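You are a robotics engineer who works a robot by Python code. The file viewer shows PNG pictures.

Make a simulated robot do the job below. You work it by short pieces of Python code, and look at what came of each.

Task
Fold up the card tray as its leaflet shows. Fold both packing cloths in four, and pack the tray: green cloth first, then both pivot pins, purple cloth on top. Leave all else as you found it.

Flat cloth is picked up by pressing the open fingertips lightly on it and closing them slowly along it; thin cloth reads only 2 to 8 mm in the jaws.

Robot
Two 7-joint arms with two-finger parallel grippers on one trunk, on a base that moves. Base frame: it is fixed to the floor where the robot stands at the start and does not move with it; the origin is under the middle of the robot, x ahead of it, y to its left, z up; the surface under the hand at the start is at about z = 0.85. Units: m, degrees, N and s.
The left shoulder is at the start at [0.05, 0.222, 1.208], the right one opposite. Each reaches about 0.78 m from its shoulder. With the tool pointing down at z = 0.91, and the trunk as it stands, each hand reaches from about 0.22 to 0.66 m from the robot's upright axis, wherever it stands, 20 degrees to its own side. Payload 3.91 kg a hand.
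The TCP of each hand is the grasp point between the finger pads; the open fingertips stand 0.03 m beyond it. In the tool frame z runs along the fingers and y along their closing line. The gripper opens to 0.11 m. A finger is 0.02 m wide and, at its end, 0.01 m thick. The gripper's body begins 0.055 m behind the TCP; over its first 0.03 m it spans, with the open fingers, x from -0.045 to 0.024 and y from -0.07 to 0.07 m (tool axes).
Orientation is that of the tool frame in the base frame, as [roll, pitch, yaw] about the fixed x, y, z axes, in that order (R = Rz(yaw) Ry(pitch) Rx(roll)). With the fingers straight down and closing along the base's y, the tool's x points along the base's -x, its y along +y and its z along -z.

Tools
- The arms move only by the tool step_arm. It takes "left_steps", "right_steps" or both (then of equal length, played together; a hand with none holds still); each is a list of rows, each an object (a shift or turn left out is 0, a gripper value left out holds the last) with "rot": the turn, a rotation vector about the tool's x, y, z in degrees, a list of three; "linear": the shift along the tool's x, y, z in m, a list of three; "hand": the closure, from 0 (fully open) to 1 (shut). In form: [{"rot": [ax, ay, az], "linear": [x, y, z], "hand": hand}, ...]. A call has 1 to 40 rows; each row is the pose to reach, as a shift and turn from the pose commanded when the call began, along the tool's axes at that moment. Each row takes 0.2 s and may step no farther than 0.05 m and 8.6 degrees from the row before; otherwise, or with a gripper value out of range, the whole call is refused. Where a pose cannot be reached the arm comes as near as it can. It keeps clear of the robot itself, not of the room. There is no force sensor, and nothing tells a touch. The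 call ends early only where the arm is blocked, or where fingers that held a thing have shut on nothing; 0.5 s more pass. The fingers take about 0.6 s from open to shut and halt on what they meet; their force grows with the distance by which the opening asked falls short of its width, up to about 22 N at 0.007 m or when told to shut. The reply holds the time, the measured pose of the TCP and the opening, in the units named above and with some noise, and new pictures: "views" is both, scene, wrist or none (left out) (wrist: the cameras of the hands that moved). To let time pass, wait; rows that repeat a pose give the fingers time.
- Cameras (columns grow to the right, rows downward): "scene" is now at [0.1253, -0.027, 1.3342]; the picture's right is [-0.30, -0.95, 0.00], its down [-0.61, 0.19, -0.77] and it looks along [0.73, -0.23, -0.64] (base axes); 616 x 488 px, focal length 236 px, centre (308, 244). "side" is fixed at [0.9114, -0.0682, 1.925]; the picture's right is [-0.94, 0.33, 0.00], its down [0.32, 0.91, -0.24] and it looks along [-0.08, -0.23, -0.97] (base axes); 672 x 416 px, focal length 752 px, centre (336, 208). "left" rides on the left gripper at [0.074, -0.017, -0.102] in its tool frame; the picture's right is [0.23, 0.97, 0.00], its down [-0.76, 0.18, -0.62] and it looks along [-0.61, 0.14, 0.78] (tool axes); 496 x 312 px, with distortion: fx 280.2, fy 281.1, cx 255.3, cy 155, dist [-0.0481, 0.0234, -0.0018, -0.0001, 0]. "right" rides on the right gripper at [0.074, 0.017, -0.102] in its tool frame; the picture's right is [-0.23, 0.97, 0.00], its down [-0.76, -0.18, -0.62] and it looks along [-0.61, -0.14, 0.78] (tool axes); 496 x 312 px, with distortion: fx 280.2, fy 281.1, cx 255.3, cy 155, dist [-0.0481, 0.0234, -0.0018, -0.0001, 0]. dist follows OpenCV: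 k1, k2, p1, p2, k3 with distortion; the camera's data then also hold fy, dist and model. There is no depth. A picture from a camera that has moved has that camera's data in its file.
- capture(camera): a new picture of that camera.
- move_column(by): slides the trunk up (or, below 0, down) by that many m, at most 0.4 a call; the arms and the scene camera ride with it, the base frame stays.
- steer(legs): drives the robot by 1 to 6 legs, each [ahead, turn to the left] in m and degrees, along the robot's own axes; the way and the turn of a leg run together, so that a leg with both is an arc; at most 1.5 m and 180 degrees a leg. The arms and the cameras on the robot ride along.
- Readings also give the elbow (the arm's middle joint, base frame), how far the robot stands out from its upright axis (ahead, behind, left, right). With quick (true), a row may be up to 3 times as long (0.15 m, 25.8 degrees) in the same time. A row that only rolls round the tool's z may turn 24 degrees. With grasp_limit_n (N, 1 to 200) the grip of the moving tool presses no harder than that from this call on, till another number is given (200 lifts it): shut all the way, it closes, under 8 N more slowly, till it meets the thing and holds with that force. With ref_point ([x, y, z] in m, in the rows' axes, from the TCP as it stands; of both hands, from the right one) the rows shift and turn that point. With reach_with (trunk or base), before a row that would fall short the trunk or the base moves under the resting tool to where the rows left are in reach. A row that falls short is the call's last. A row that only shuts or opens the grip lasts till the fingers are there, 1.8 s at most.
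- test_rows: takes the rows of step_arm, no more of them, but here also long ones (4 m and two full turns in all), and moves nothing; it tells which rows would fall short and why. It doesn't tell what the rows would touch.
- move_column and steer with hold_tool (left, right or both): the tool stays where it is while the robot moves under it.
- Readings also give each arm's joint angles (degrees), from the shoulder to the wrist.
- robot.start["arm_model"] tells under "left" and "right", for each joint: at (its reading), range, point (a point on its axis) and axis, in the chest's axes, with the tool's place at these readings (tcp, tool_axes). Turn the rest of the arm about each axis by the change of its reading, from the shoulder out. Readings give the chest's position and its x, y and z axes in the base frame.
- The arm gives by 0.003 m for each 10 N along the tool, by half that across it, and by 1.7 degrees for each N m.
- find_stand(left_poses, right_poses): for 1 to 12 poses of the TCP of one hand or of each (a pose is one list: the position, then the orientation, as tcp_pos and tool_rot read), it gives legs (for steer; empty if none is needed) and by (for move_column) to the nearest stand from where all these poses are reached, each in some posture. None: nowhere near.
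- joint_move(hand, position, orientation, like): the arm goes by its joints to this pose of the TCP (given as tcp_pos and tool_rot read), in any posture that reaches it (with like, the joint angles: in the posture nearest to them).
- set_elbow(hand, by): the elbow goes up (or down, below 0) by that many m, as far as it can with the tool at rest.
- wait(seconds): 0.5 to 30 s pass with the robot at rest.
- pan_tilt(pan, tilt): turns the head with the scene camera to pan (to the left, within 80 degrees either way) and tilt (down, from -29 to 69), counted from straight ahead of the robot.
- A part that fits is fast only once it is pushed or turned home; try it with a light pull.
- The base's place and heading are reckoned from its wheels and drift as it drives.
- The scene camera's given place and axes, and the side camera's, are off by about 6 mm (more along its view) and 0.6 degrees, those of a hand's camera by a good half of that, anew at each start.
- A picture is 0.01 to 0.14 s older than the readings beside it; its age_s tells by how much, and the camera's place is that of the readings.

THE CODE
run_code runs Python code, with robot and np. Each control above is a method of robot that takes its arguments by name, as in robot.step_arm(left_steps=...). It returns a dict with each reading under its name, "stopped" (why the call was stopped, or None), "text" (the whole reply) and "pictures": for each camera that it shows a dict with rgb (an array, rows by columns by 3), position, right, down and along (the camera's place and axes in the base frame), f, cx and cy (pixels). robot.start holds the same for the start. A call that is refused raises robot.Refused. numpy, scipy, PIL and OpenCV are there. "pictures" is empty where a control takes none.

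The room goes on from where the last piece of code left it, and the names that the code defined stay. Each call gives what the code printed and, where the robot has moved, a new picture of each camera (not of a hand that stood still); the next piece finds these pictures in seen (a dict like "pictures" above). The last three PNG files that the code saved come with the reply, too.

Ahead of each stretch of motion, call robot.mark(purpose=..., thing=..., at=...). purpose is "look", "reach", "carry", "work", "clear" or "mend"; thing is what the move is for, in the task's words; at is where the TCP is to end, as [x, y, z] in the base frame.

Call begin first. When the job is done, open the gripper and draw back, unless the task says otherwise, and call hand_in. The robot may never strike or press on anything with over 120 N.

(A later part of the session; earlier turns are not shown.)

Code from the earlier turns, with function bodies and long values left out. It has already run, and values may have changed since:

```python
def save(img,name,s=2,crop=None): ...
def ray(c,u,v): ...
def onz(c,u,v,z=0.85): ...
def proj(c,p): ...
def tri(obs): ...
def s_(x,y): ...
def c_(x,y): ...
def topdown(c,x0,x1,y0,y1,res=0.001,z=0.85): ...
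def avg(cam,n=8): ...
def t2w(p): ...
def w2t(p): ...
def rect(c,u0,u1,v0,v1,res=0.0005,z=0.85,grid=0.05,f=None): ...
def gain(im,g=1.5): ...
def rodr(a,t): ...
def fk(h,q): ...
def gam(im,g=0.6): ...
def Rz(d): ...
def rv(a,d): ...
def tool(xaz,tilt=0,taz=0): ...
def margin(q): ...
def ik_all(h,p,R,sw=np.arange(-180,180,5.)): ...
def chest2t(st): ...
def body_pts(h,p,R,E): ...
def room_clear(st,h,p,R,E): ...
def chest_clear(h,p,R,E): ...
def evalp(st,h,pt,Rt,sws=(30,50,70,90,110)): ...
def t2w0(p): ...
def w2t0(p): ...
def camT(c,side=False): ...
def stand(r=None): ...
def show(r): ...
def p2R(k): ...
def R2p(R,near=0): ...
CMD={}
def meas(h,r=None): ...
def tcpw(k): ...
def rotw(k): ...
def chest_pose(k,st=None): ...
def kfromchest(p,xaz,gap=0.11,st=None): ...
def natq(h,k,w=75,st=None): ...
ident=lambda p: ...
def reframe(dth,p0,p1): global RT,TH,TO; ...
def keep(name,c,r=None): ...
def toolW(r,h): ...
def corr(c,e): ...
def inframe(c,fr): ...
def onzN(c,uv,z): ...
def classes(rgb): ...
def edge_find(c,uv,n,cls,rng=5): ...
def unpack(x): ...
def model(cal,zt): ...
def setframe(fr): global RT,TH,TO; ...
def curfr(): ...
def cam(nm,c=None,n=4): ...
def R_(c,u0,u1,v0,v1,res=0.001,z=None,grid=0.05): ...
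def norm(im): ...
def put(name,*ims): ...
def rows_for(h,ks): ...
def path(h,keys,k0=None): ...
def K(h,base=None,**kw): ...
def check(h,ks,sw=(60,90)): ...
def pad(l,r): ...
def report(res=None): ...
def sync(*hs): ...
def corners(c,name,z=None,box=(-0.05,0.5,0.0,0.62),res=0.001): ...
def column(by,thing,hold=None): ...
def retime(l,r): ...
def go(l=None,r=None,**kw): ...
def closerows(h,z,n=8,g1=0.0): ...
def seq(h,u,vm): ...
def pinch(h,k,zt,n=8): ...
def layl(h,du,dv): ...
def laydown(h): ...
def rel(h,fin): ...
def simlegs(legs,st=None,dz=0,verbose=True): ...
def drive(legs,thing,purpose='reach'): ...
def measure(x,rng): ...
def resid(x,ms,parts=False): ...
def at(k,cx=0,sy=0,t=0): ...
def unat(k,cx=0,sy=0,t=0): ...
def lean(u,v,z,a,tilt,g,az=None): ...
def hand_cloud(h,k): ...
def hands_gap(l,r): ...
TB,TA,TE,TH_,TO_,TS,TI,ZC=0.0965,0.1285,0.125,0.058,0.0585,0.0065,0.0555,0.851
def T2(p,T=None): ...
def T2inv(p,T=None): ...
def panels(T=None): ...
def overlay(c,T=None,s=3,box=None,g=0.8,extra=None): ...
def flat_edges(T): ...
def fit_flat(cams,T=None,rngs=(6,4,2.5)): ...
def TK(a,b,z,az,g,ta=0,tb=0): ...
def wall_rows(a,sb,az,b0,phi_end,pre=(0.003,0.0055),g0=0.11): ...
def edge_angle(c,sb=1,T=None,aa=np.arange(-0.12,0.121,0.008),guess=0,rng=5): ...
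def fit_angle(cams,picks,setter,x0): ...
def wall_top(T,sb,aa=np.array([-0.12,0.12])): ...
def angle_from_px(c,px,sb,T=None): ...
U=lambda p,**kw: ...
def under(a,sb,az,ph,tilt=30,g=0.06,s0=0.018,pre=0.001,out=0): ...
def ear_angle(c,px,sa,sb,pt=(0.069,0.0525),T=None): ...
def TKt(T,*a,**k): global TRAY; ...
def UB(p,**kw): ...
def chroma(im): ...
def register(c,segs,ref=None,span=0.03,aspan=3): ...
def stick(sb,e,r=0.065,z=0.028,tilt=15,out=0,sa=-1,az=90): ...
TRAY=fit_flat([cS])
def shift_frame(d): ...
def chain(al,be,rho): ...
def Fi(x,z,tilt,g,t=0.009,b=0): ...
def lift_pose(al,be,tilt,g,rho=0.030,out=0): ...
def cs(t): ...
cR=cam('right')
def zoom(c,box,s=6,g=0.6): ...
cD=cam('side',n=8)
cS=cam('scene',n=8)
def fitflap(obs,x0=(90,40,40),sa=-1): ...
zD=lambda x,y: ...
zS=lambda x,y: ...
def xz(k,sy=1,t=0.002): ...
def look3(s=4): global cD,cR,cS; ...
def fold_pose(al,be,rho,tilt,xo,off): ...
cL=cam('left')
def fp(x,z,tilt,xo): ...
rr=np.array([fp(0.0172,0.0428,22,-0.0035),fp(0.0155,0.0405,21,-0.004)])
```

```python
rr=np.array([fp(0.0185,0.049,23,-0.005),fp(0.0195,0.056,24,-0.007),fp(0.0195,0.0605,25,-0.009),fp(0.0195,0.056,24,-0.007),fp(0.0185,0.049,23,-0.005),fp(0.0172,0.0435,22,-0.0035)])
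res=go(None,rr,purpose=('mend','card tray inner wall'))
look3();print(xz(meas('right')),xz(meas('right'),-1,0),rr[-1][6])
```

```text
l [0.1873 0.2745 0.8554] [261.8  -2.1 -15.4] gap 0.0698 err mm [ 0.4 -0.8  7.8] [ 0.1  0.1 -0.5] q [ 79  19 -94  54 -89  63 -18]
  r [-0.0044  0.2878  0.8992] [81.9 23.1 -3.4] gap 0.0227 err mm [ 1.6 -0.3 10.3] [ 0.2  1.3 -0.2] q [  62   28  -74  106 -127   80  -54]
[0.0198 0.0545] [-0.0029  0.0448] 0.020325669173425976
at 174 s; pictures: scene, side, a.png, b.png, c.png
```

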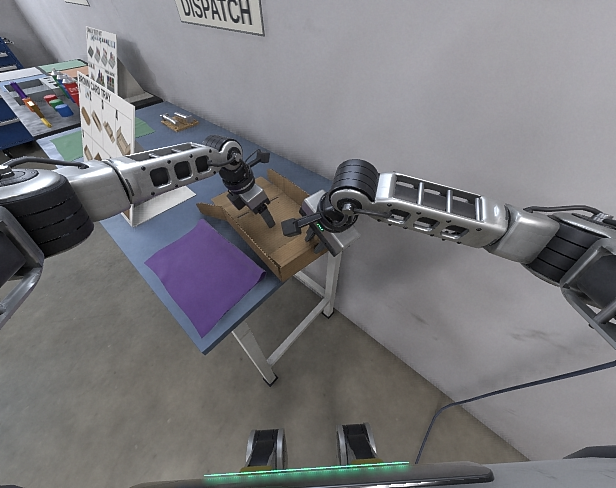

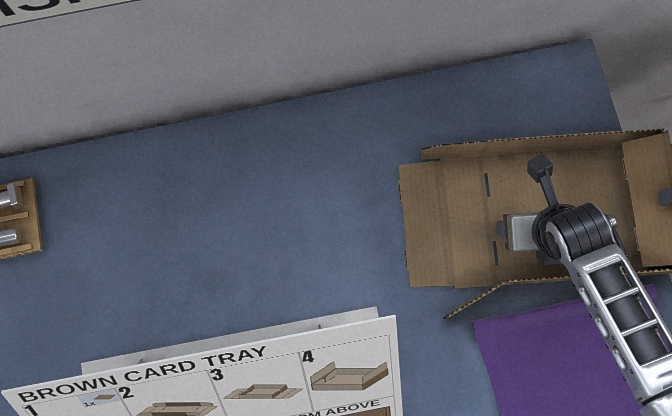

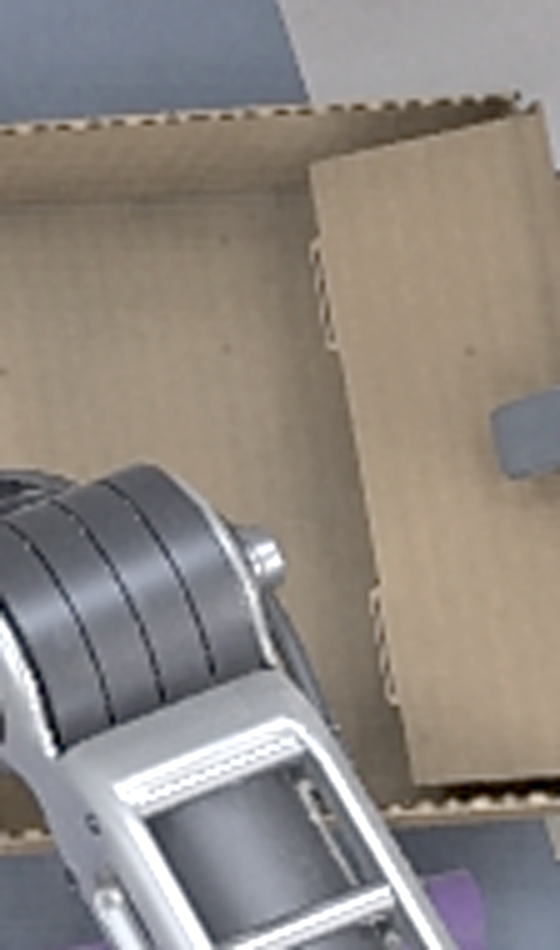

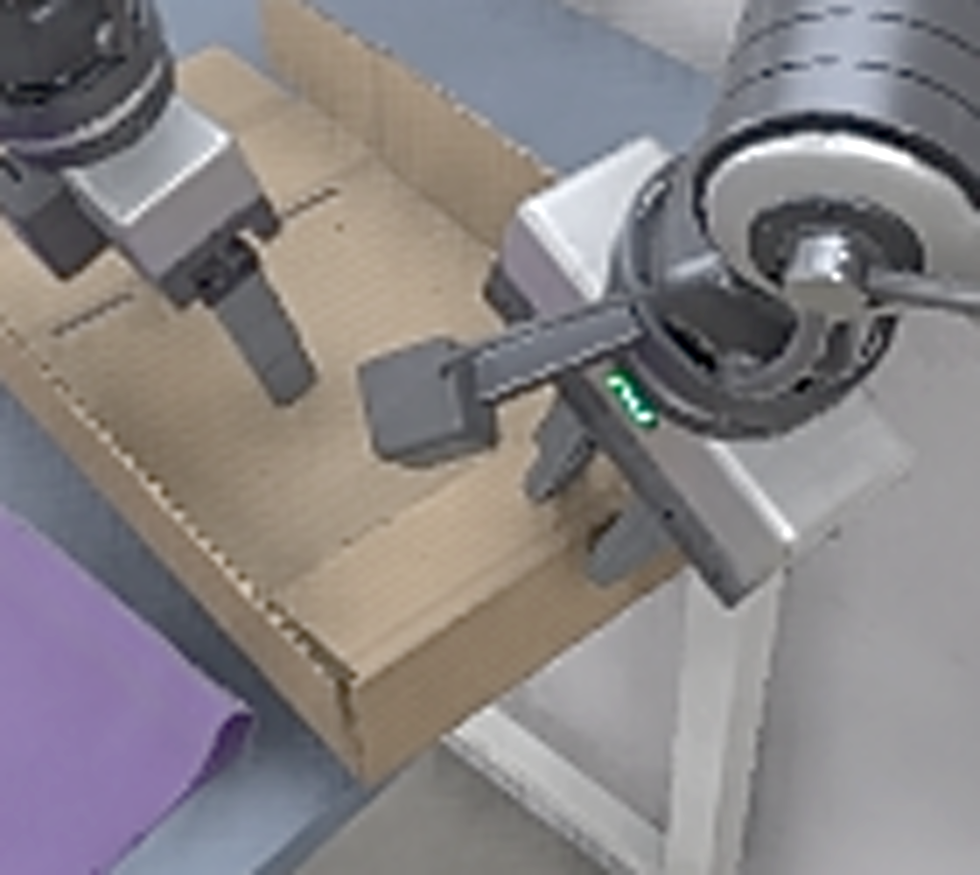

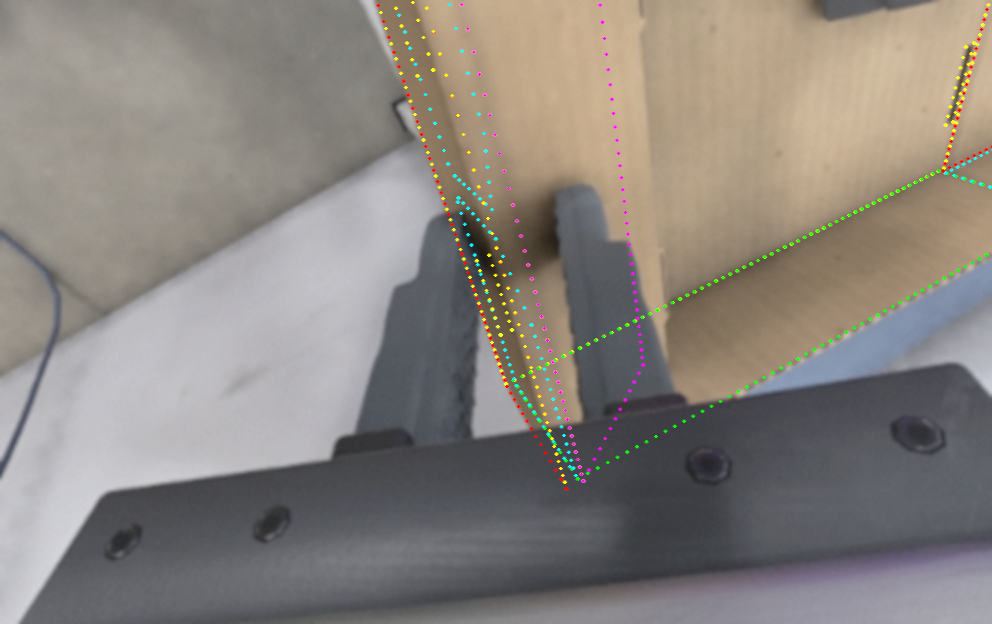

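```python
print('back wall',angle_from_px(cD,zD(400,103),-1),'front',angle_from_px(cD,zD(480,802),1))
rr=np.array([fp(0.0155,0.040,21,-0.0038),fp(0.0142,0.0365,20,-0.0038)])
res=go(None,rr,purpose=('work','card tray inner wall'))
TRAY['o'][-1]=[89,90,45];TRAY['w']={1:87,-1:87}
look3();print(xz(meas('right')),xz(meas('right'),-1,0),rr[-1][6])
```

```text
back wall [np.float64(86.5)] front [np.float64(86.75)]
  l [0.1874 0.2745 0.8554] [261.8  -2.1 -15.4] gap 0.0698 err mm [ 0.5 -0.9  7.8] [ 0.1  0.1 -0.5] q [ 79  19 -94  54 -89  63 -18]
  r [-0.0055  0.2879  0.8923] [81.8 20.7 -3.2] gap 0.0189 err mm [ 2.2 -0.5  9.4] [ 0.1  0.9 -0.3] q [  62   27  -74  104 -125   81  -55]
[0.0172 0.0464] [-0.0024  0.0389] 0.017155199904566418
at 175 s; pictures: scene, right, side, a.png, b.png, c.png
```

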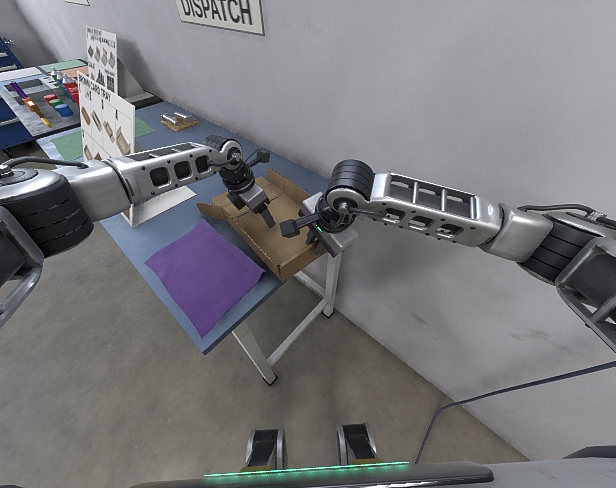

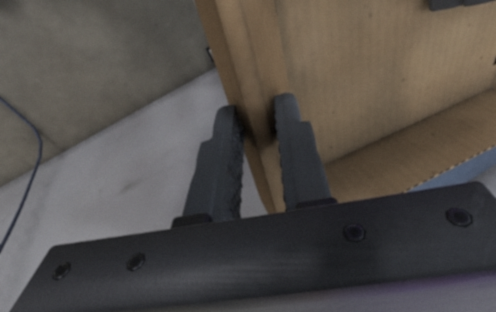

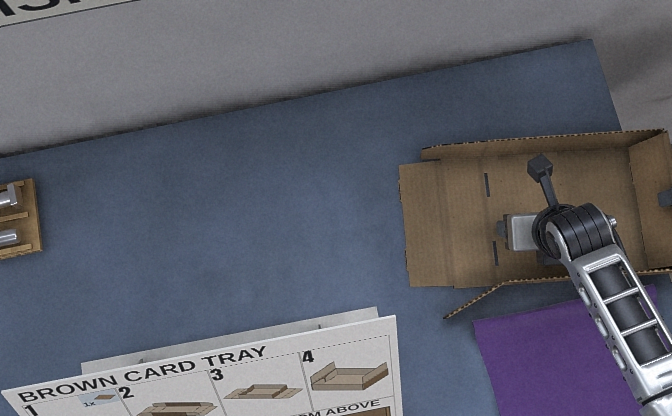

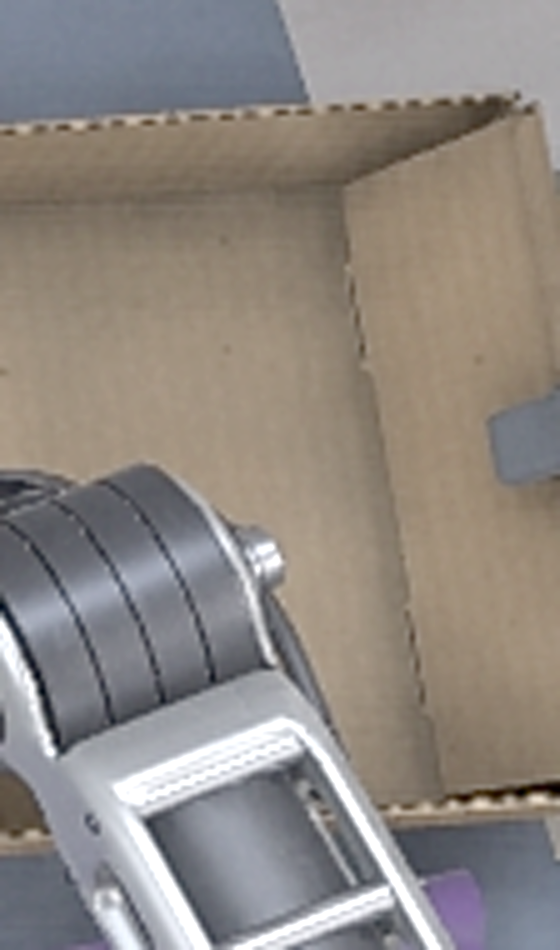

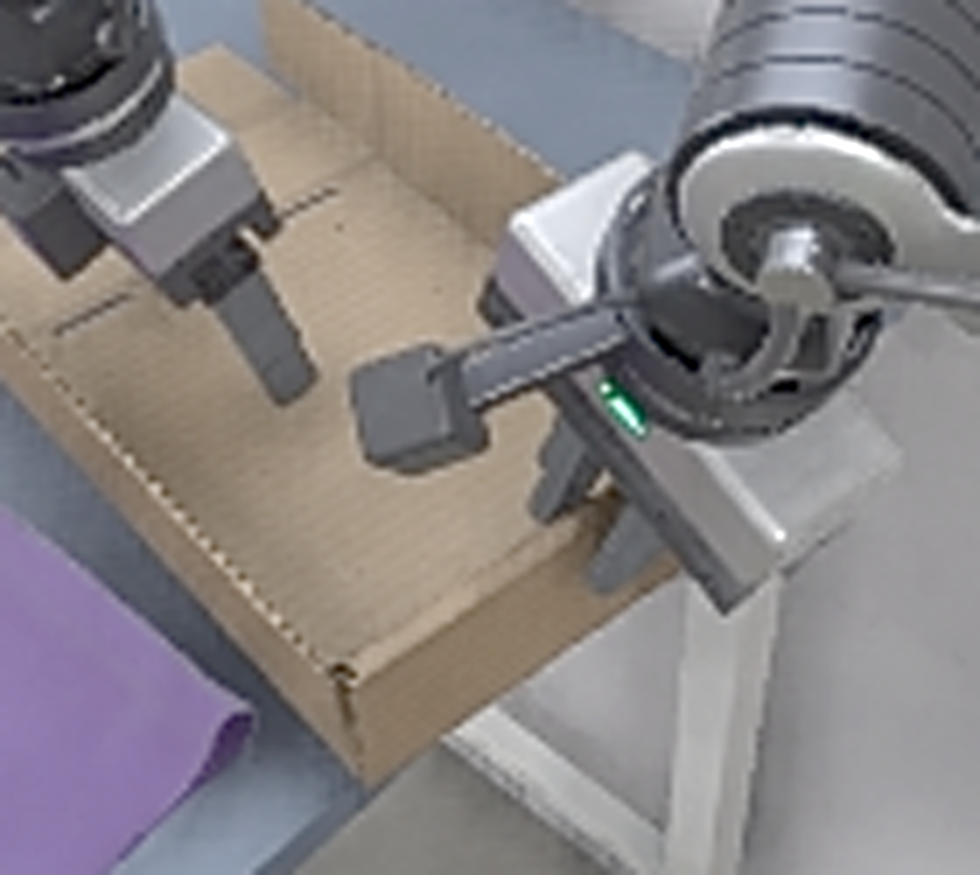

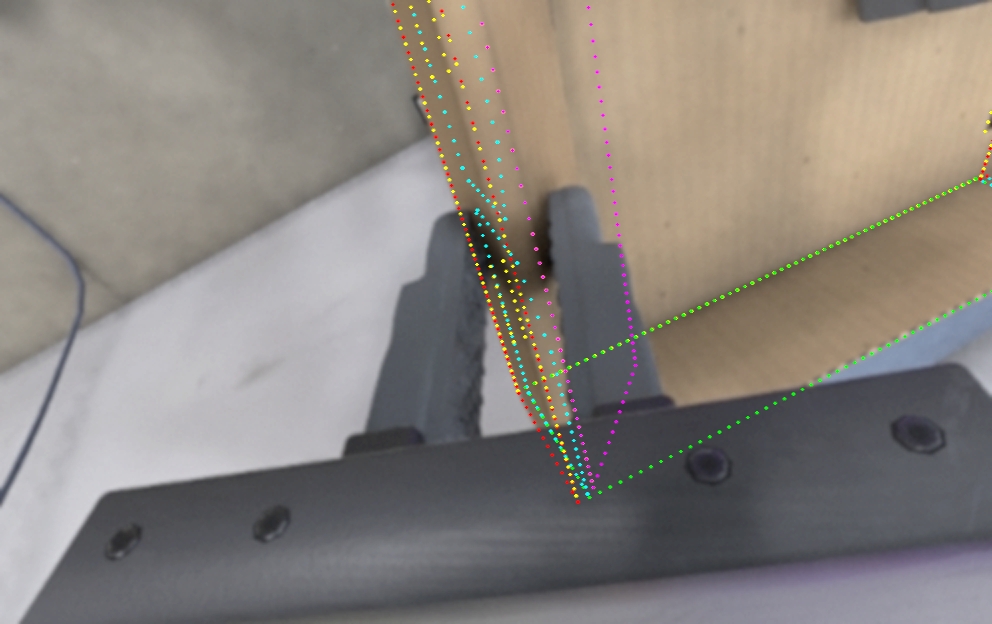

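```python
def ctr(x,z,tilt,g,b=0): return TK(-TA+x,b,z,90,g,tilt,0)
rr=np.array([ctr(0.005,0.028,16,0.014),ctr(0.0045,0.021,12,0.0105),ctr(0.004,0.015,7,0.0105),ctr(0.0035,0.012,2,0.0105)])
print(hands_gap(np.array([CMD['left']]*4),rr));print(check('right',rr))
```

```text
0.060255150692038226
right: stand 0.389 wall 0.140 chest 0.174 jointmargin 36 step 0.007/5.0 n=4
at 175 s; pictures: none, as the robot has not moved
```

```python
res=go(None,rr,purpose=('work','card tray inner wall'))
TRAY['o'][-1]=[90,90,90]
look3();print(xz(meas('right'),1,0),xz(meas('right'),-1,0),rr[-1][6])
```

```text
l [0.1873 0.2745 0.8555] [261.8  -2.  -15.6] gap 0.0698 err mm [ 0.4 -0.8  7.9] [ 0.1  0.1 -0.7] q [ 79  19 -94  54 -89  62 -18]
  r [-0.0048  0.2881  0.8821] [81.8  3.4 -0.6] gap 0.0176 err mm [ 3.6 -0.4 20.1] [ 0.1  1.5 -0.3] q [  67   17  -76   87 -114   93  -61]
[0.0159 0.0326] [-0.0016  0.0315] 0.0105
at 176 s; pictures: scene, right, side, a.png, b.png, c.png
```

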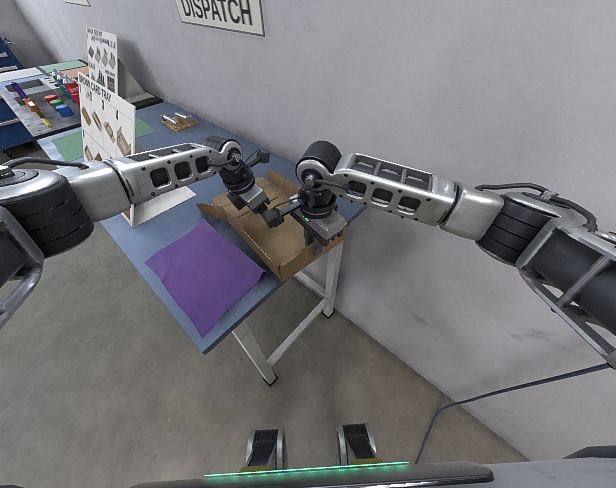

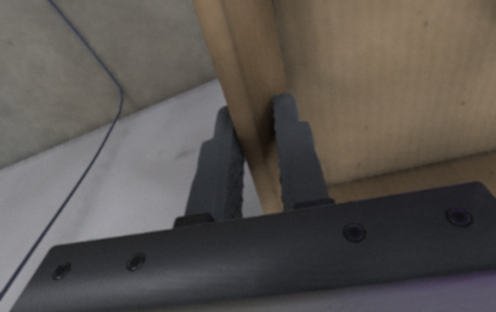

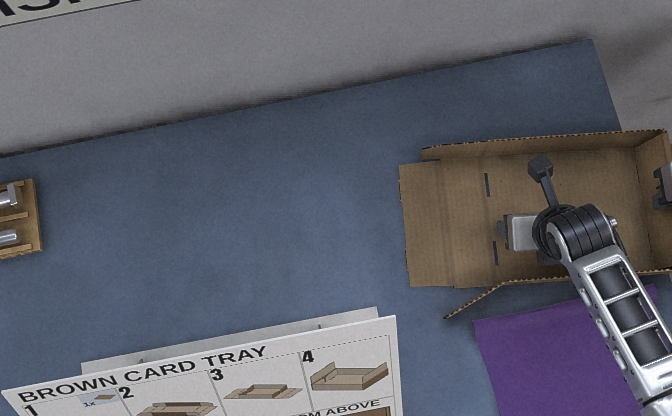

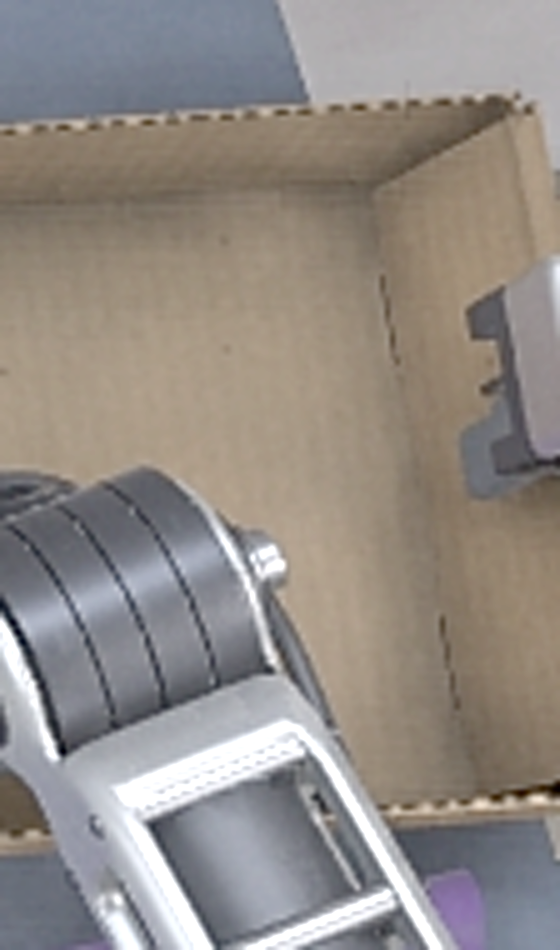

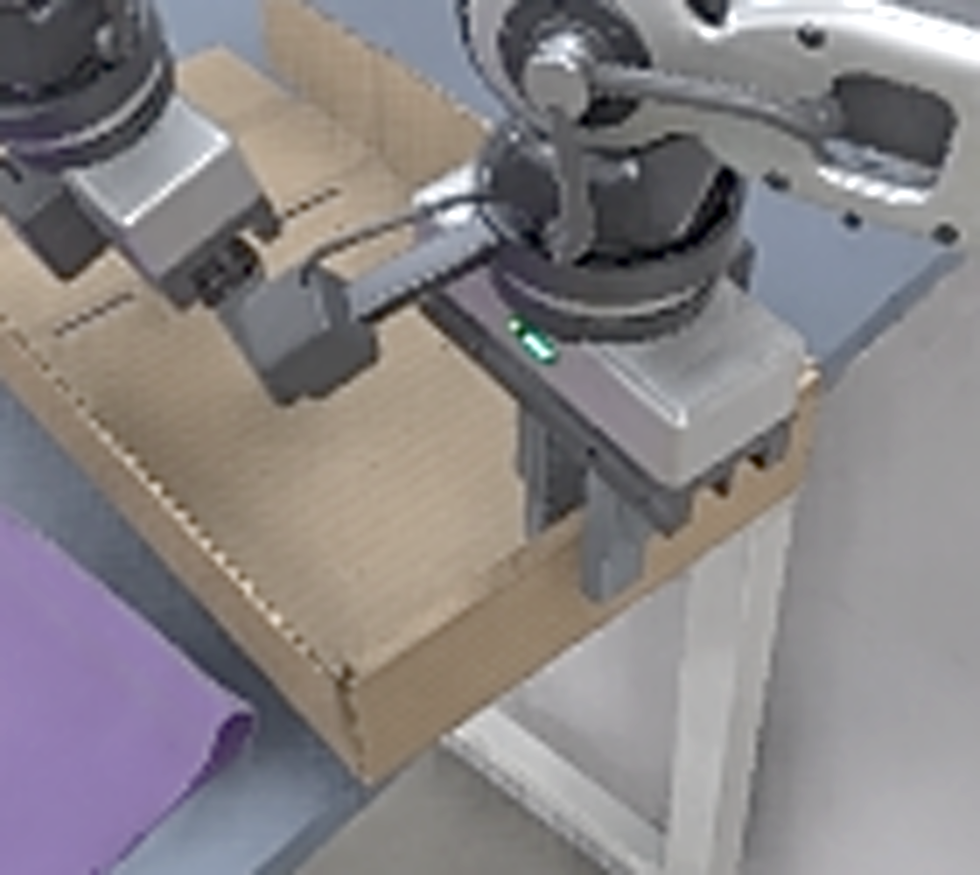

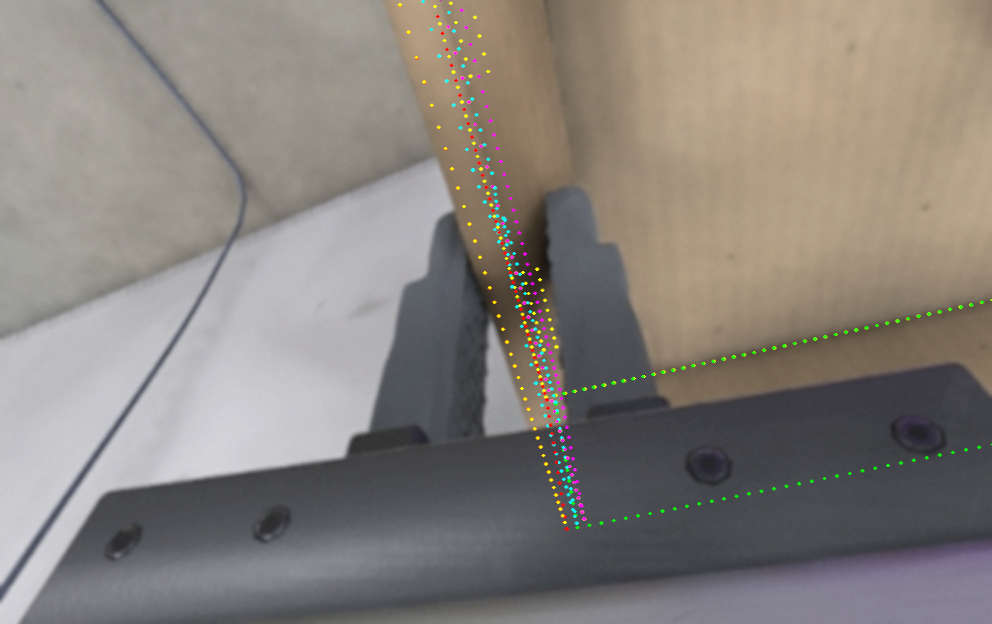

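```python
for px in [zD(376,190),zD(478,793),zD(381,275),zD(398,365),zD(442,615),zD(460,710)]:
    print([np.round(T2inv(onz(cD,*px,z))+[TA,0,0.001],4) for z in(0.852,0.856,0.860)])
print('back wall',angle_from_px(cD,zD(400,103),-1),'front',angle_from_px(cD,zD(480,800),1))
put('a.png',zoom(cD,(615,120,672,285),6,0.8));put('b.png',zoom(cR,(170,0,370,220),4,0.7))
```

```text
[array([ 0.0246, -0.0923,  0.002 ]), array([ 0.0263, -0.091 ,  0.006 ]), array([ 0.028 , -0.0898,  0.01  ])]
[array([0.0258, 0.0894, 0.002 ]), array([0.0275, 0.09  , 0.006 ]), array([0.0292, 0.0905, 0.01  ])]
[array([ 0.0275, -0.0659,  0.002 ]), array([ 0.0292, -0.0648,  0.006 ]), array([ 0.0309, -0.0637,  0.01  ])]
[array([ 0.0272, -0.0382,  0.002 ]), array([ 0.0289, -0.0371,  0.006 ]), array([ 0.0306, -0.0361,  0.01  ])]
[array([0.0271, 0.0372, 0.002 ]), array([0.0289, 0.0379, 0.006 ]), array([0.0306, 0.0387, 0.01  ])]
[array([0.0268, 0.0652, 0.002 ]), array([0.0285, 0.0658, 0.006 ]), array([0.0302, 0.0665, 0.01  ])]
back wall [np.float64(86.5)] front [np.float64(87.25)]
at 176 s; pictures: a.png, b.png
```

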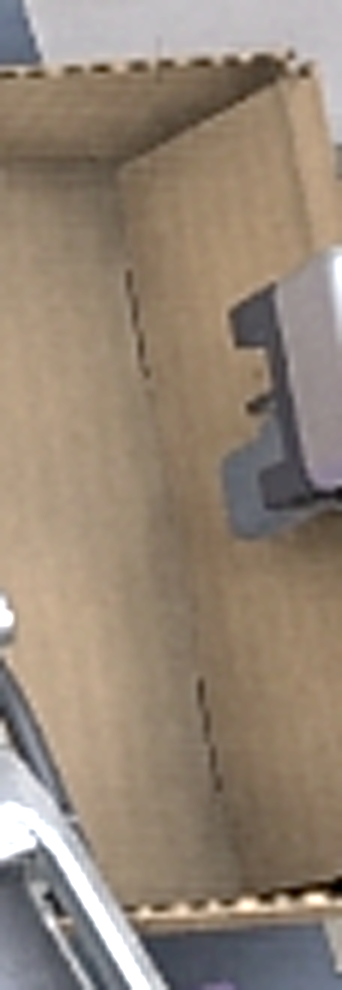

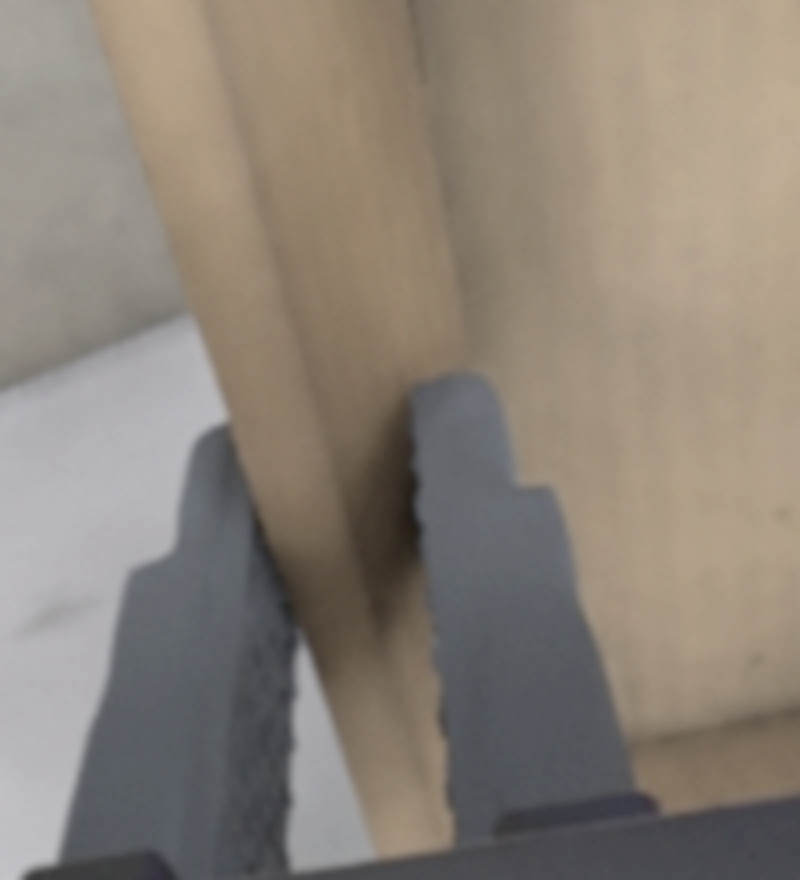

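```python
rr=np.array([ctr(0.004,0.020,0,0.0),ctr(0.0035,0.028,-2,0.0),ctr(0.003,0.032,-3,0.0),ctr(0.003,0.032,-3,0.0)])
res=go(None,rr,purpose=('work','card tray inner wall'))
look3();print(xz(meas('right'),1,0),xz(meas('right'),-1,0),rr[-1][6])
```

```text
l [0.1872 0.2745 0.8556] [261.9  -2.3 -15.2] gap 0.0698 err mm [ 0.3 -0.8  8. ] [ 0.2 -0.1 -0.4] q [ 79  19 -94  55 -89  63 -18]
  r [-0.0047  0.288   0.8829] [81.7 -1.   0.1] gap 0.0186 err mm [ 4.2 -0.6  0.9] [ 0.   2.  -0.3] q [  68   14  -76   82 -111   96  -63]
[0.0166 0.0327] [-0.002   0.0331] 0.0
at 177 s; pictures: scene, right, side, a.png, b.png, c.png
```

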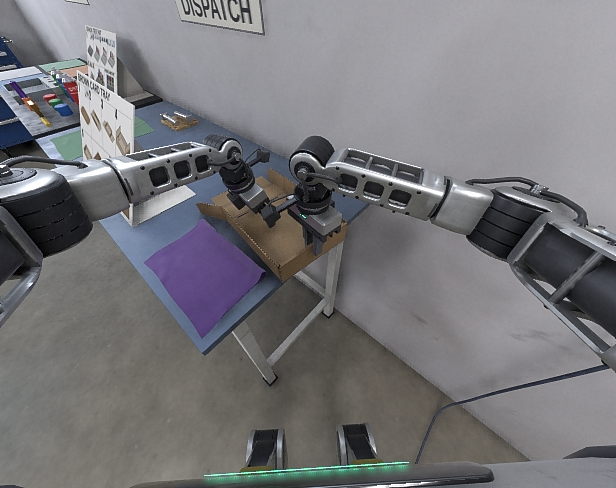

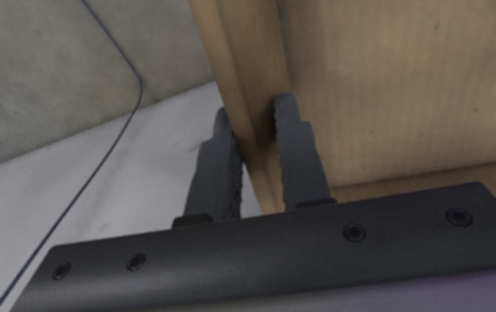

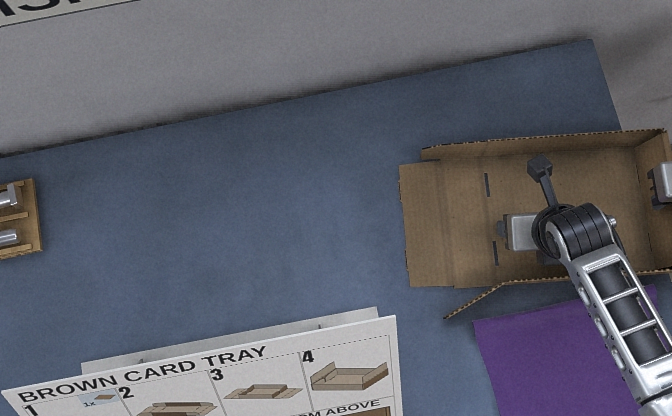

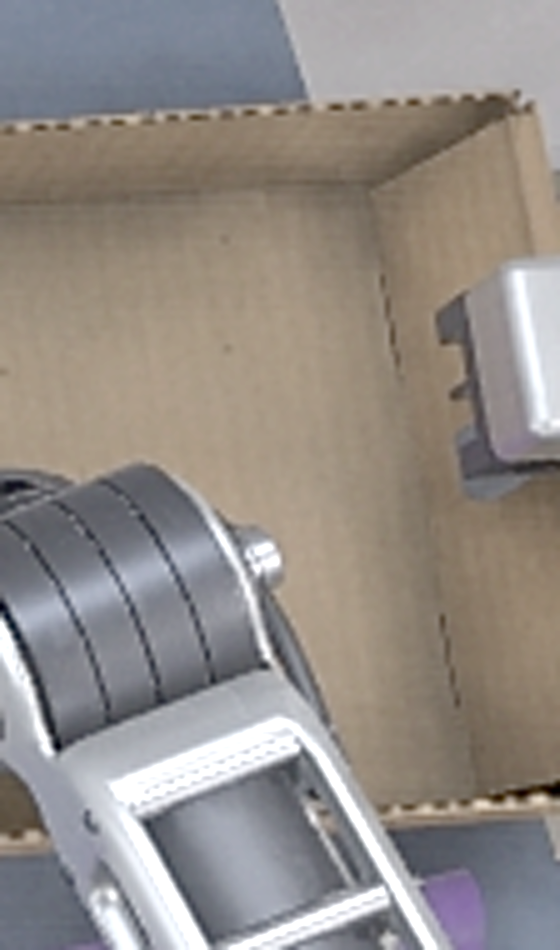

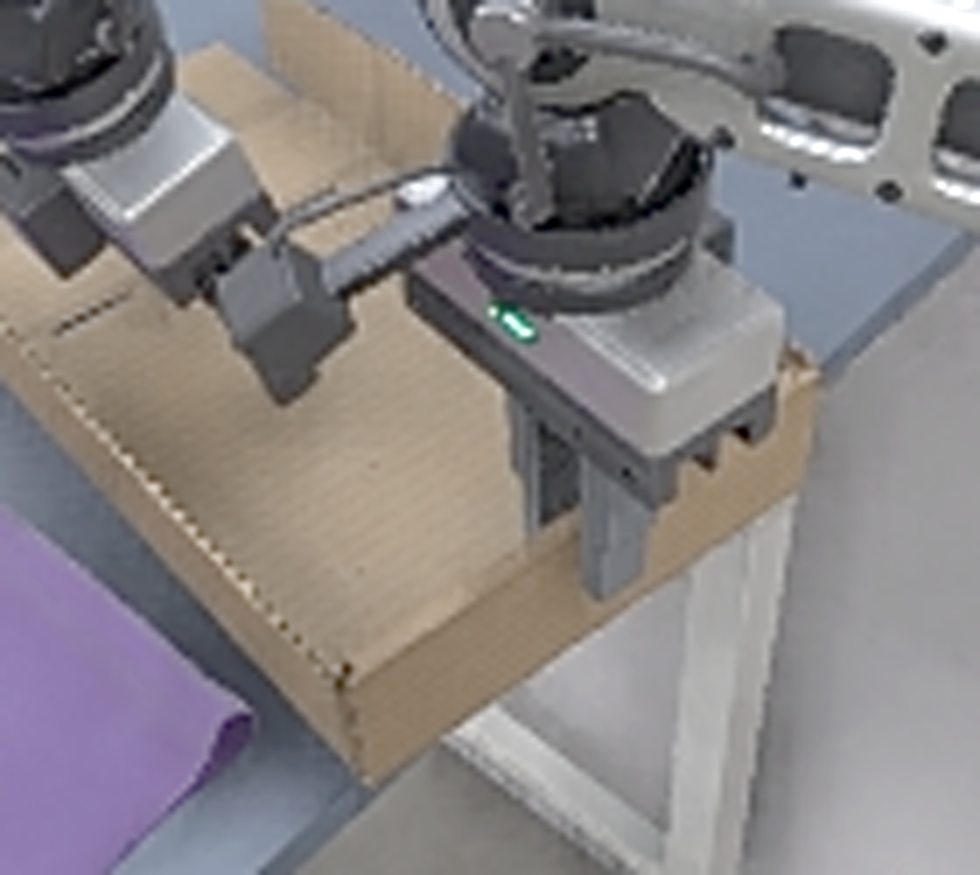

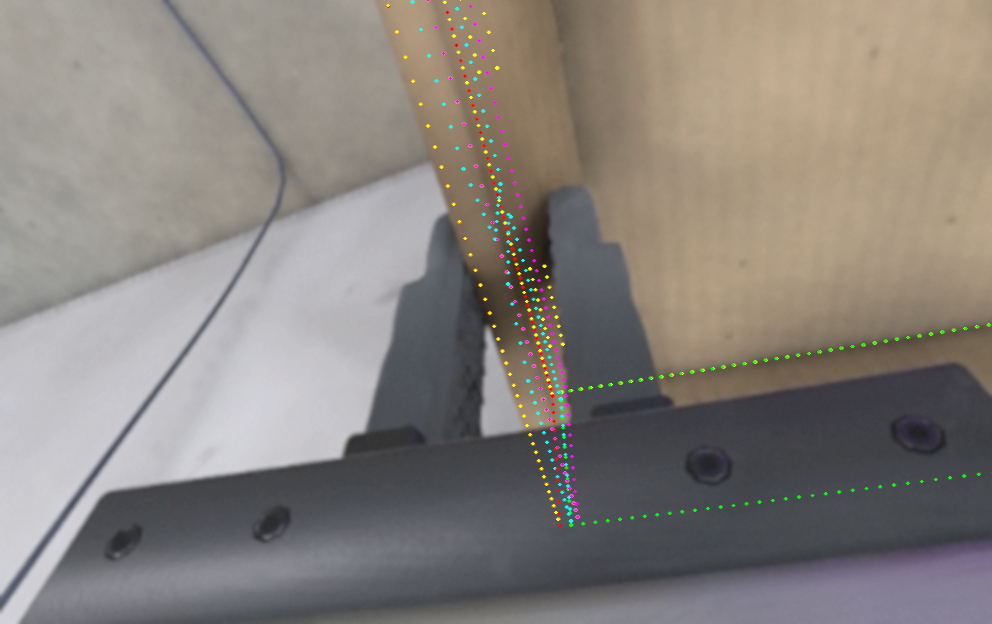

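```python
rr=np.array([ctr(0.008,0.031,-3,0.021),ctr(0.010,0.021,-3,0.0245),ctr(0.0118,0.010,-3,0.028),ctr(0.0118,0.009,-3,0.028)])
res=go(None,rr,purpose=('mend','card tray inner wall'))
look3();print(xz(meas('right'),1,0),xz(meas('right'),-1,0),rr[-1][6])
```

```text
l [0.1872 0.2744 0.8554] [261.8  -2.1 -15.4] gap 0.0698 err mm [ 0.3 -0.9  7.8] [ 0.1  0.1 -0.5] q [ 79  19 -94  54 -89  63 -18]
  r [-0.0004  0.2868  0.862 ] [81.9 -2.8  0.2] gap 0.0298 err mm [-0.2 -0.5  3. ] [ 0.2  0.2 -0.2] q [  68   12  -78   77 -112   95  -65]
[0.0266 0.0113] [-0.0032  0.0128] 0.028
at 178 s; pictures: scene, right, side, a.png, b.png, c.png
```

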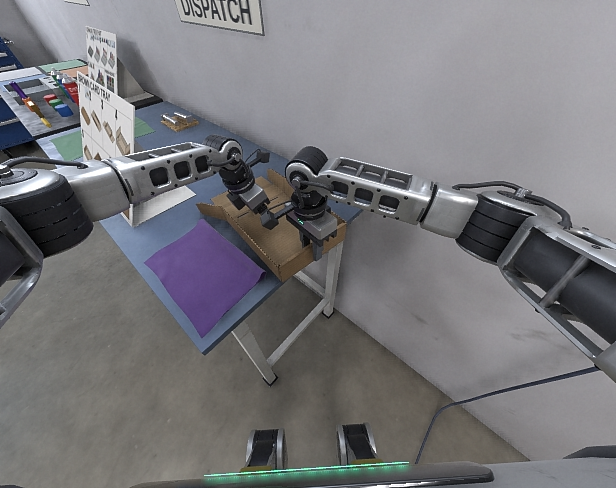

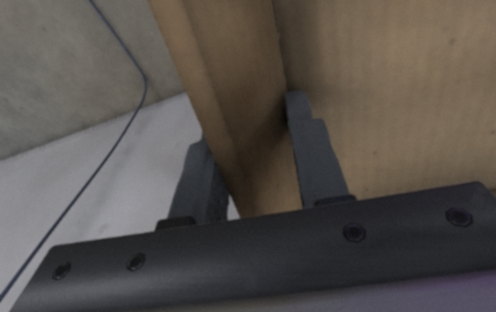

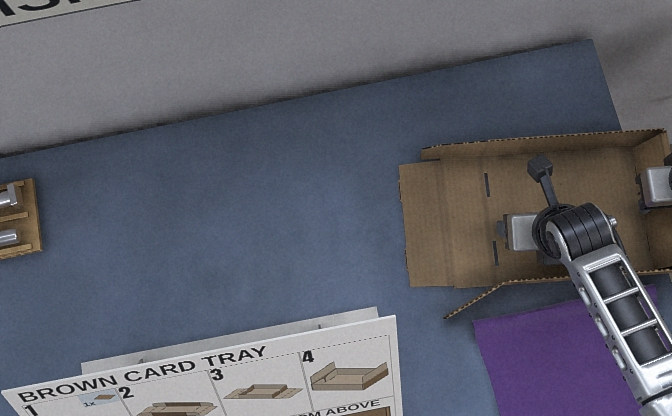

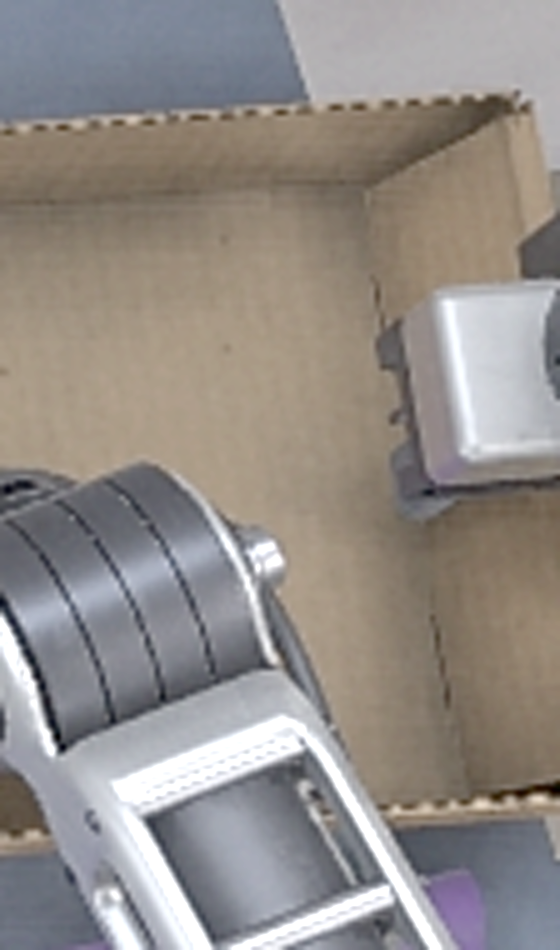

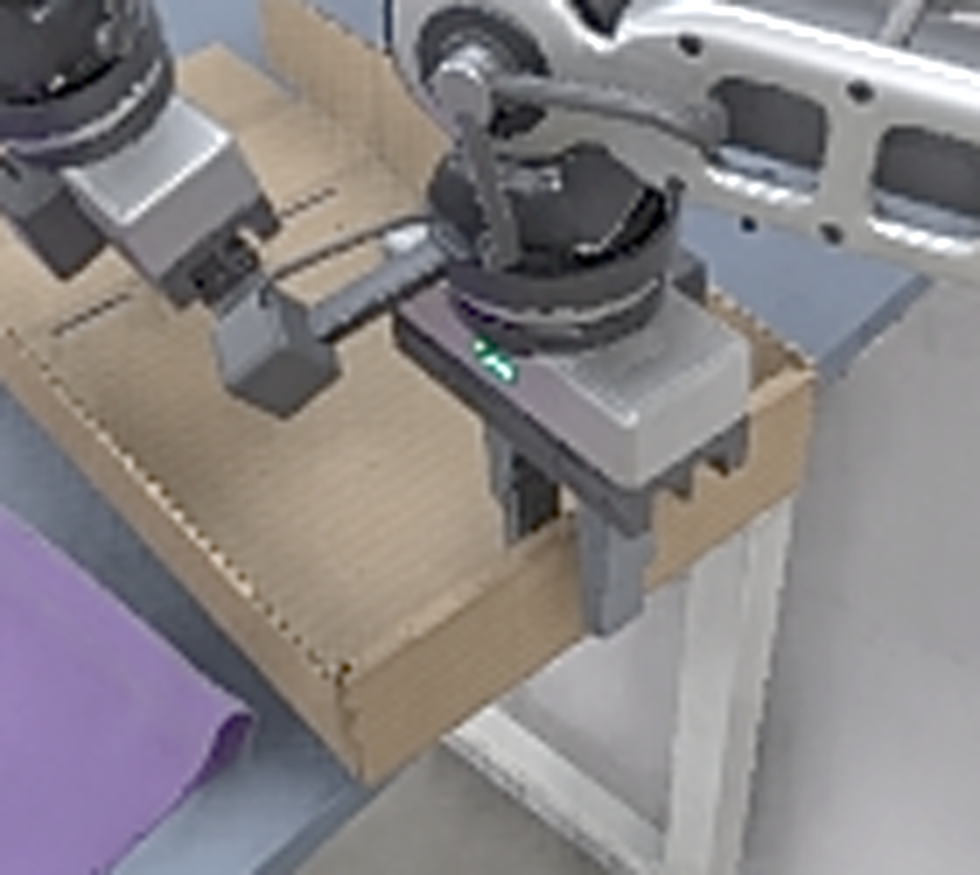

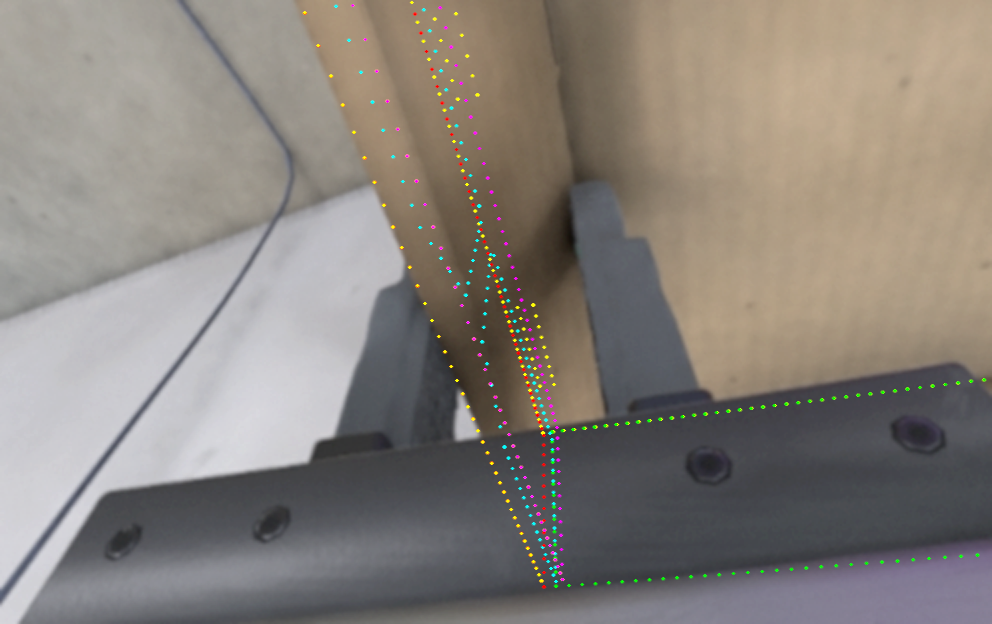

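```python
rr=np.array([ctr(0.009,0.0125,-3,0.020),ctr(0.005,0.0135,-2,0.011),ctr(0.0025,0.014,-1.5,0.0),ctr(0.0025,0.014,-1.5,0.0)])
res=go(None,rr,purpose=('work','card tray inner wall'))
look3();print(xz(meas('right'),1,0),xz(meas('right'),-1,0),rr[-1][6]);print(res['text'])
```

```text
l [0.187  0.2743 0.8555] [261.7  -2.1 -15.3] gap 0.0694 err mm [ 0.1 -1.   7.9] [ 0.   0.  -0.4] q [ 79  19 -94  54 -90  63 -18]
  r [-0.009   0.2878  0.8642] [81.7 -0.6  0.1] gap 0.009 err mm [ 0.4 -0.8  0.2] [ 0.   0.9 -0.1] q [  67   15  -77   82 -113   94  -63]
[0.0075 0.0142] [-0.0015  0.0142] 0.0
time: 180.0
left_tcp_pos: [0.5337, -0.1806, 0.8844]
left_tool_rot: [-179.9, -15.4, -109.0]
left_finger_gap: 0.0694
left_joint angles: [78.8, 18.9, -94.2, 54.5, -89.5, 62.8, -17.8]
left_elbow: [0.545, 0.148, 1.13]
right_tcp_pos: [0.3413, -0.1386, 0.8942]
right_tool_rot: [-179.4, 0.0, 71.0]
right_finger_gap: 0.009
right_joint angles: [66.8, 14.8, -77.4, 82.5, -112.7, 93.6, -62.6]
right_elbow: [0.057, -0.164, 1.076]
right joints allow a turn about the tool's z of: [250.0, -110.0]
trunk travel left (down, up): [-0.43, 0.052]
robot x, y, heading: [0.1129, 0.2571, -56.1]
stands out: [0.66, 0.29, 0.36, 0.34]
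chest position: [0.1099, 0.2592, 1.1876]
chest axes: [[0.5546, -0.8321, 0.0017], [0.8321, 0.5546, 0.0003], [-0.0012, 0.0012, 1.0]]
head pan, tilt: [-3.1, 50.0]
at 180 s; pictures: scene, right, side, a.png, b.png, c.png
```

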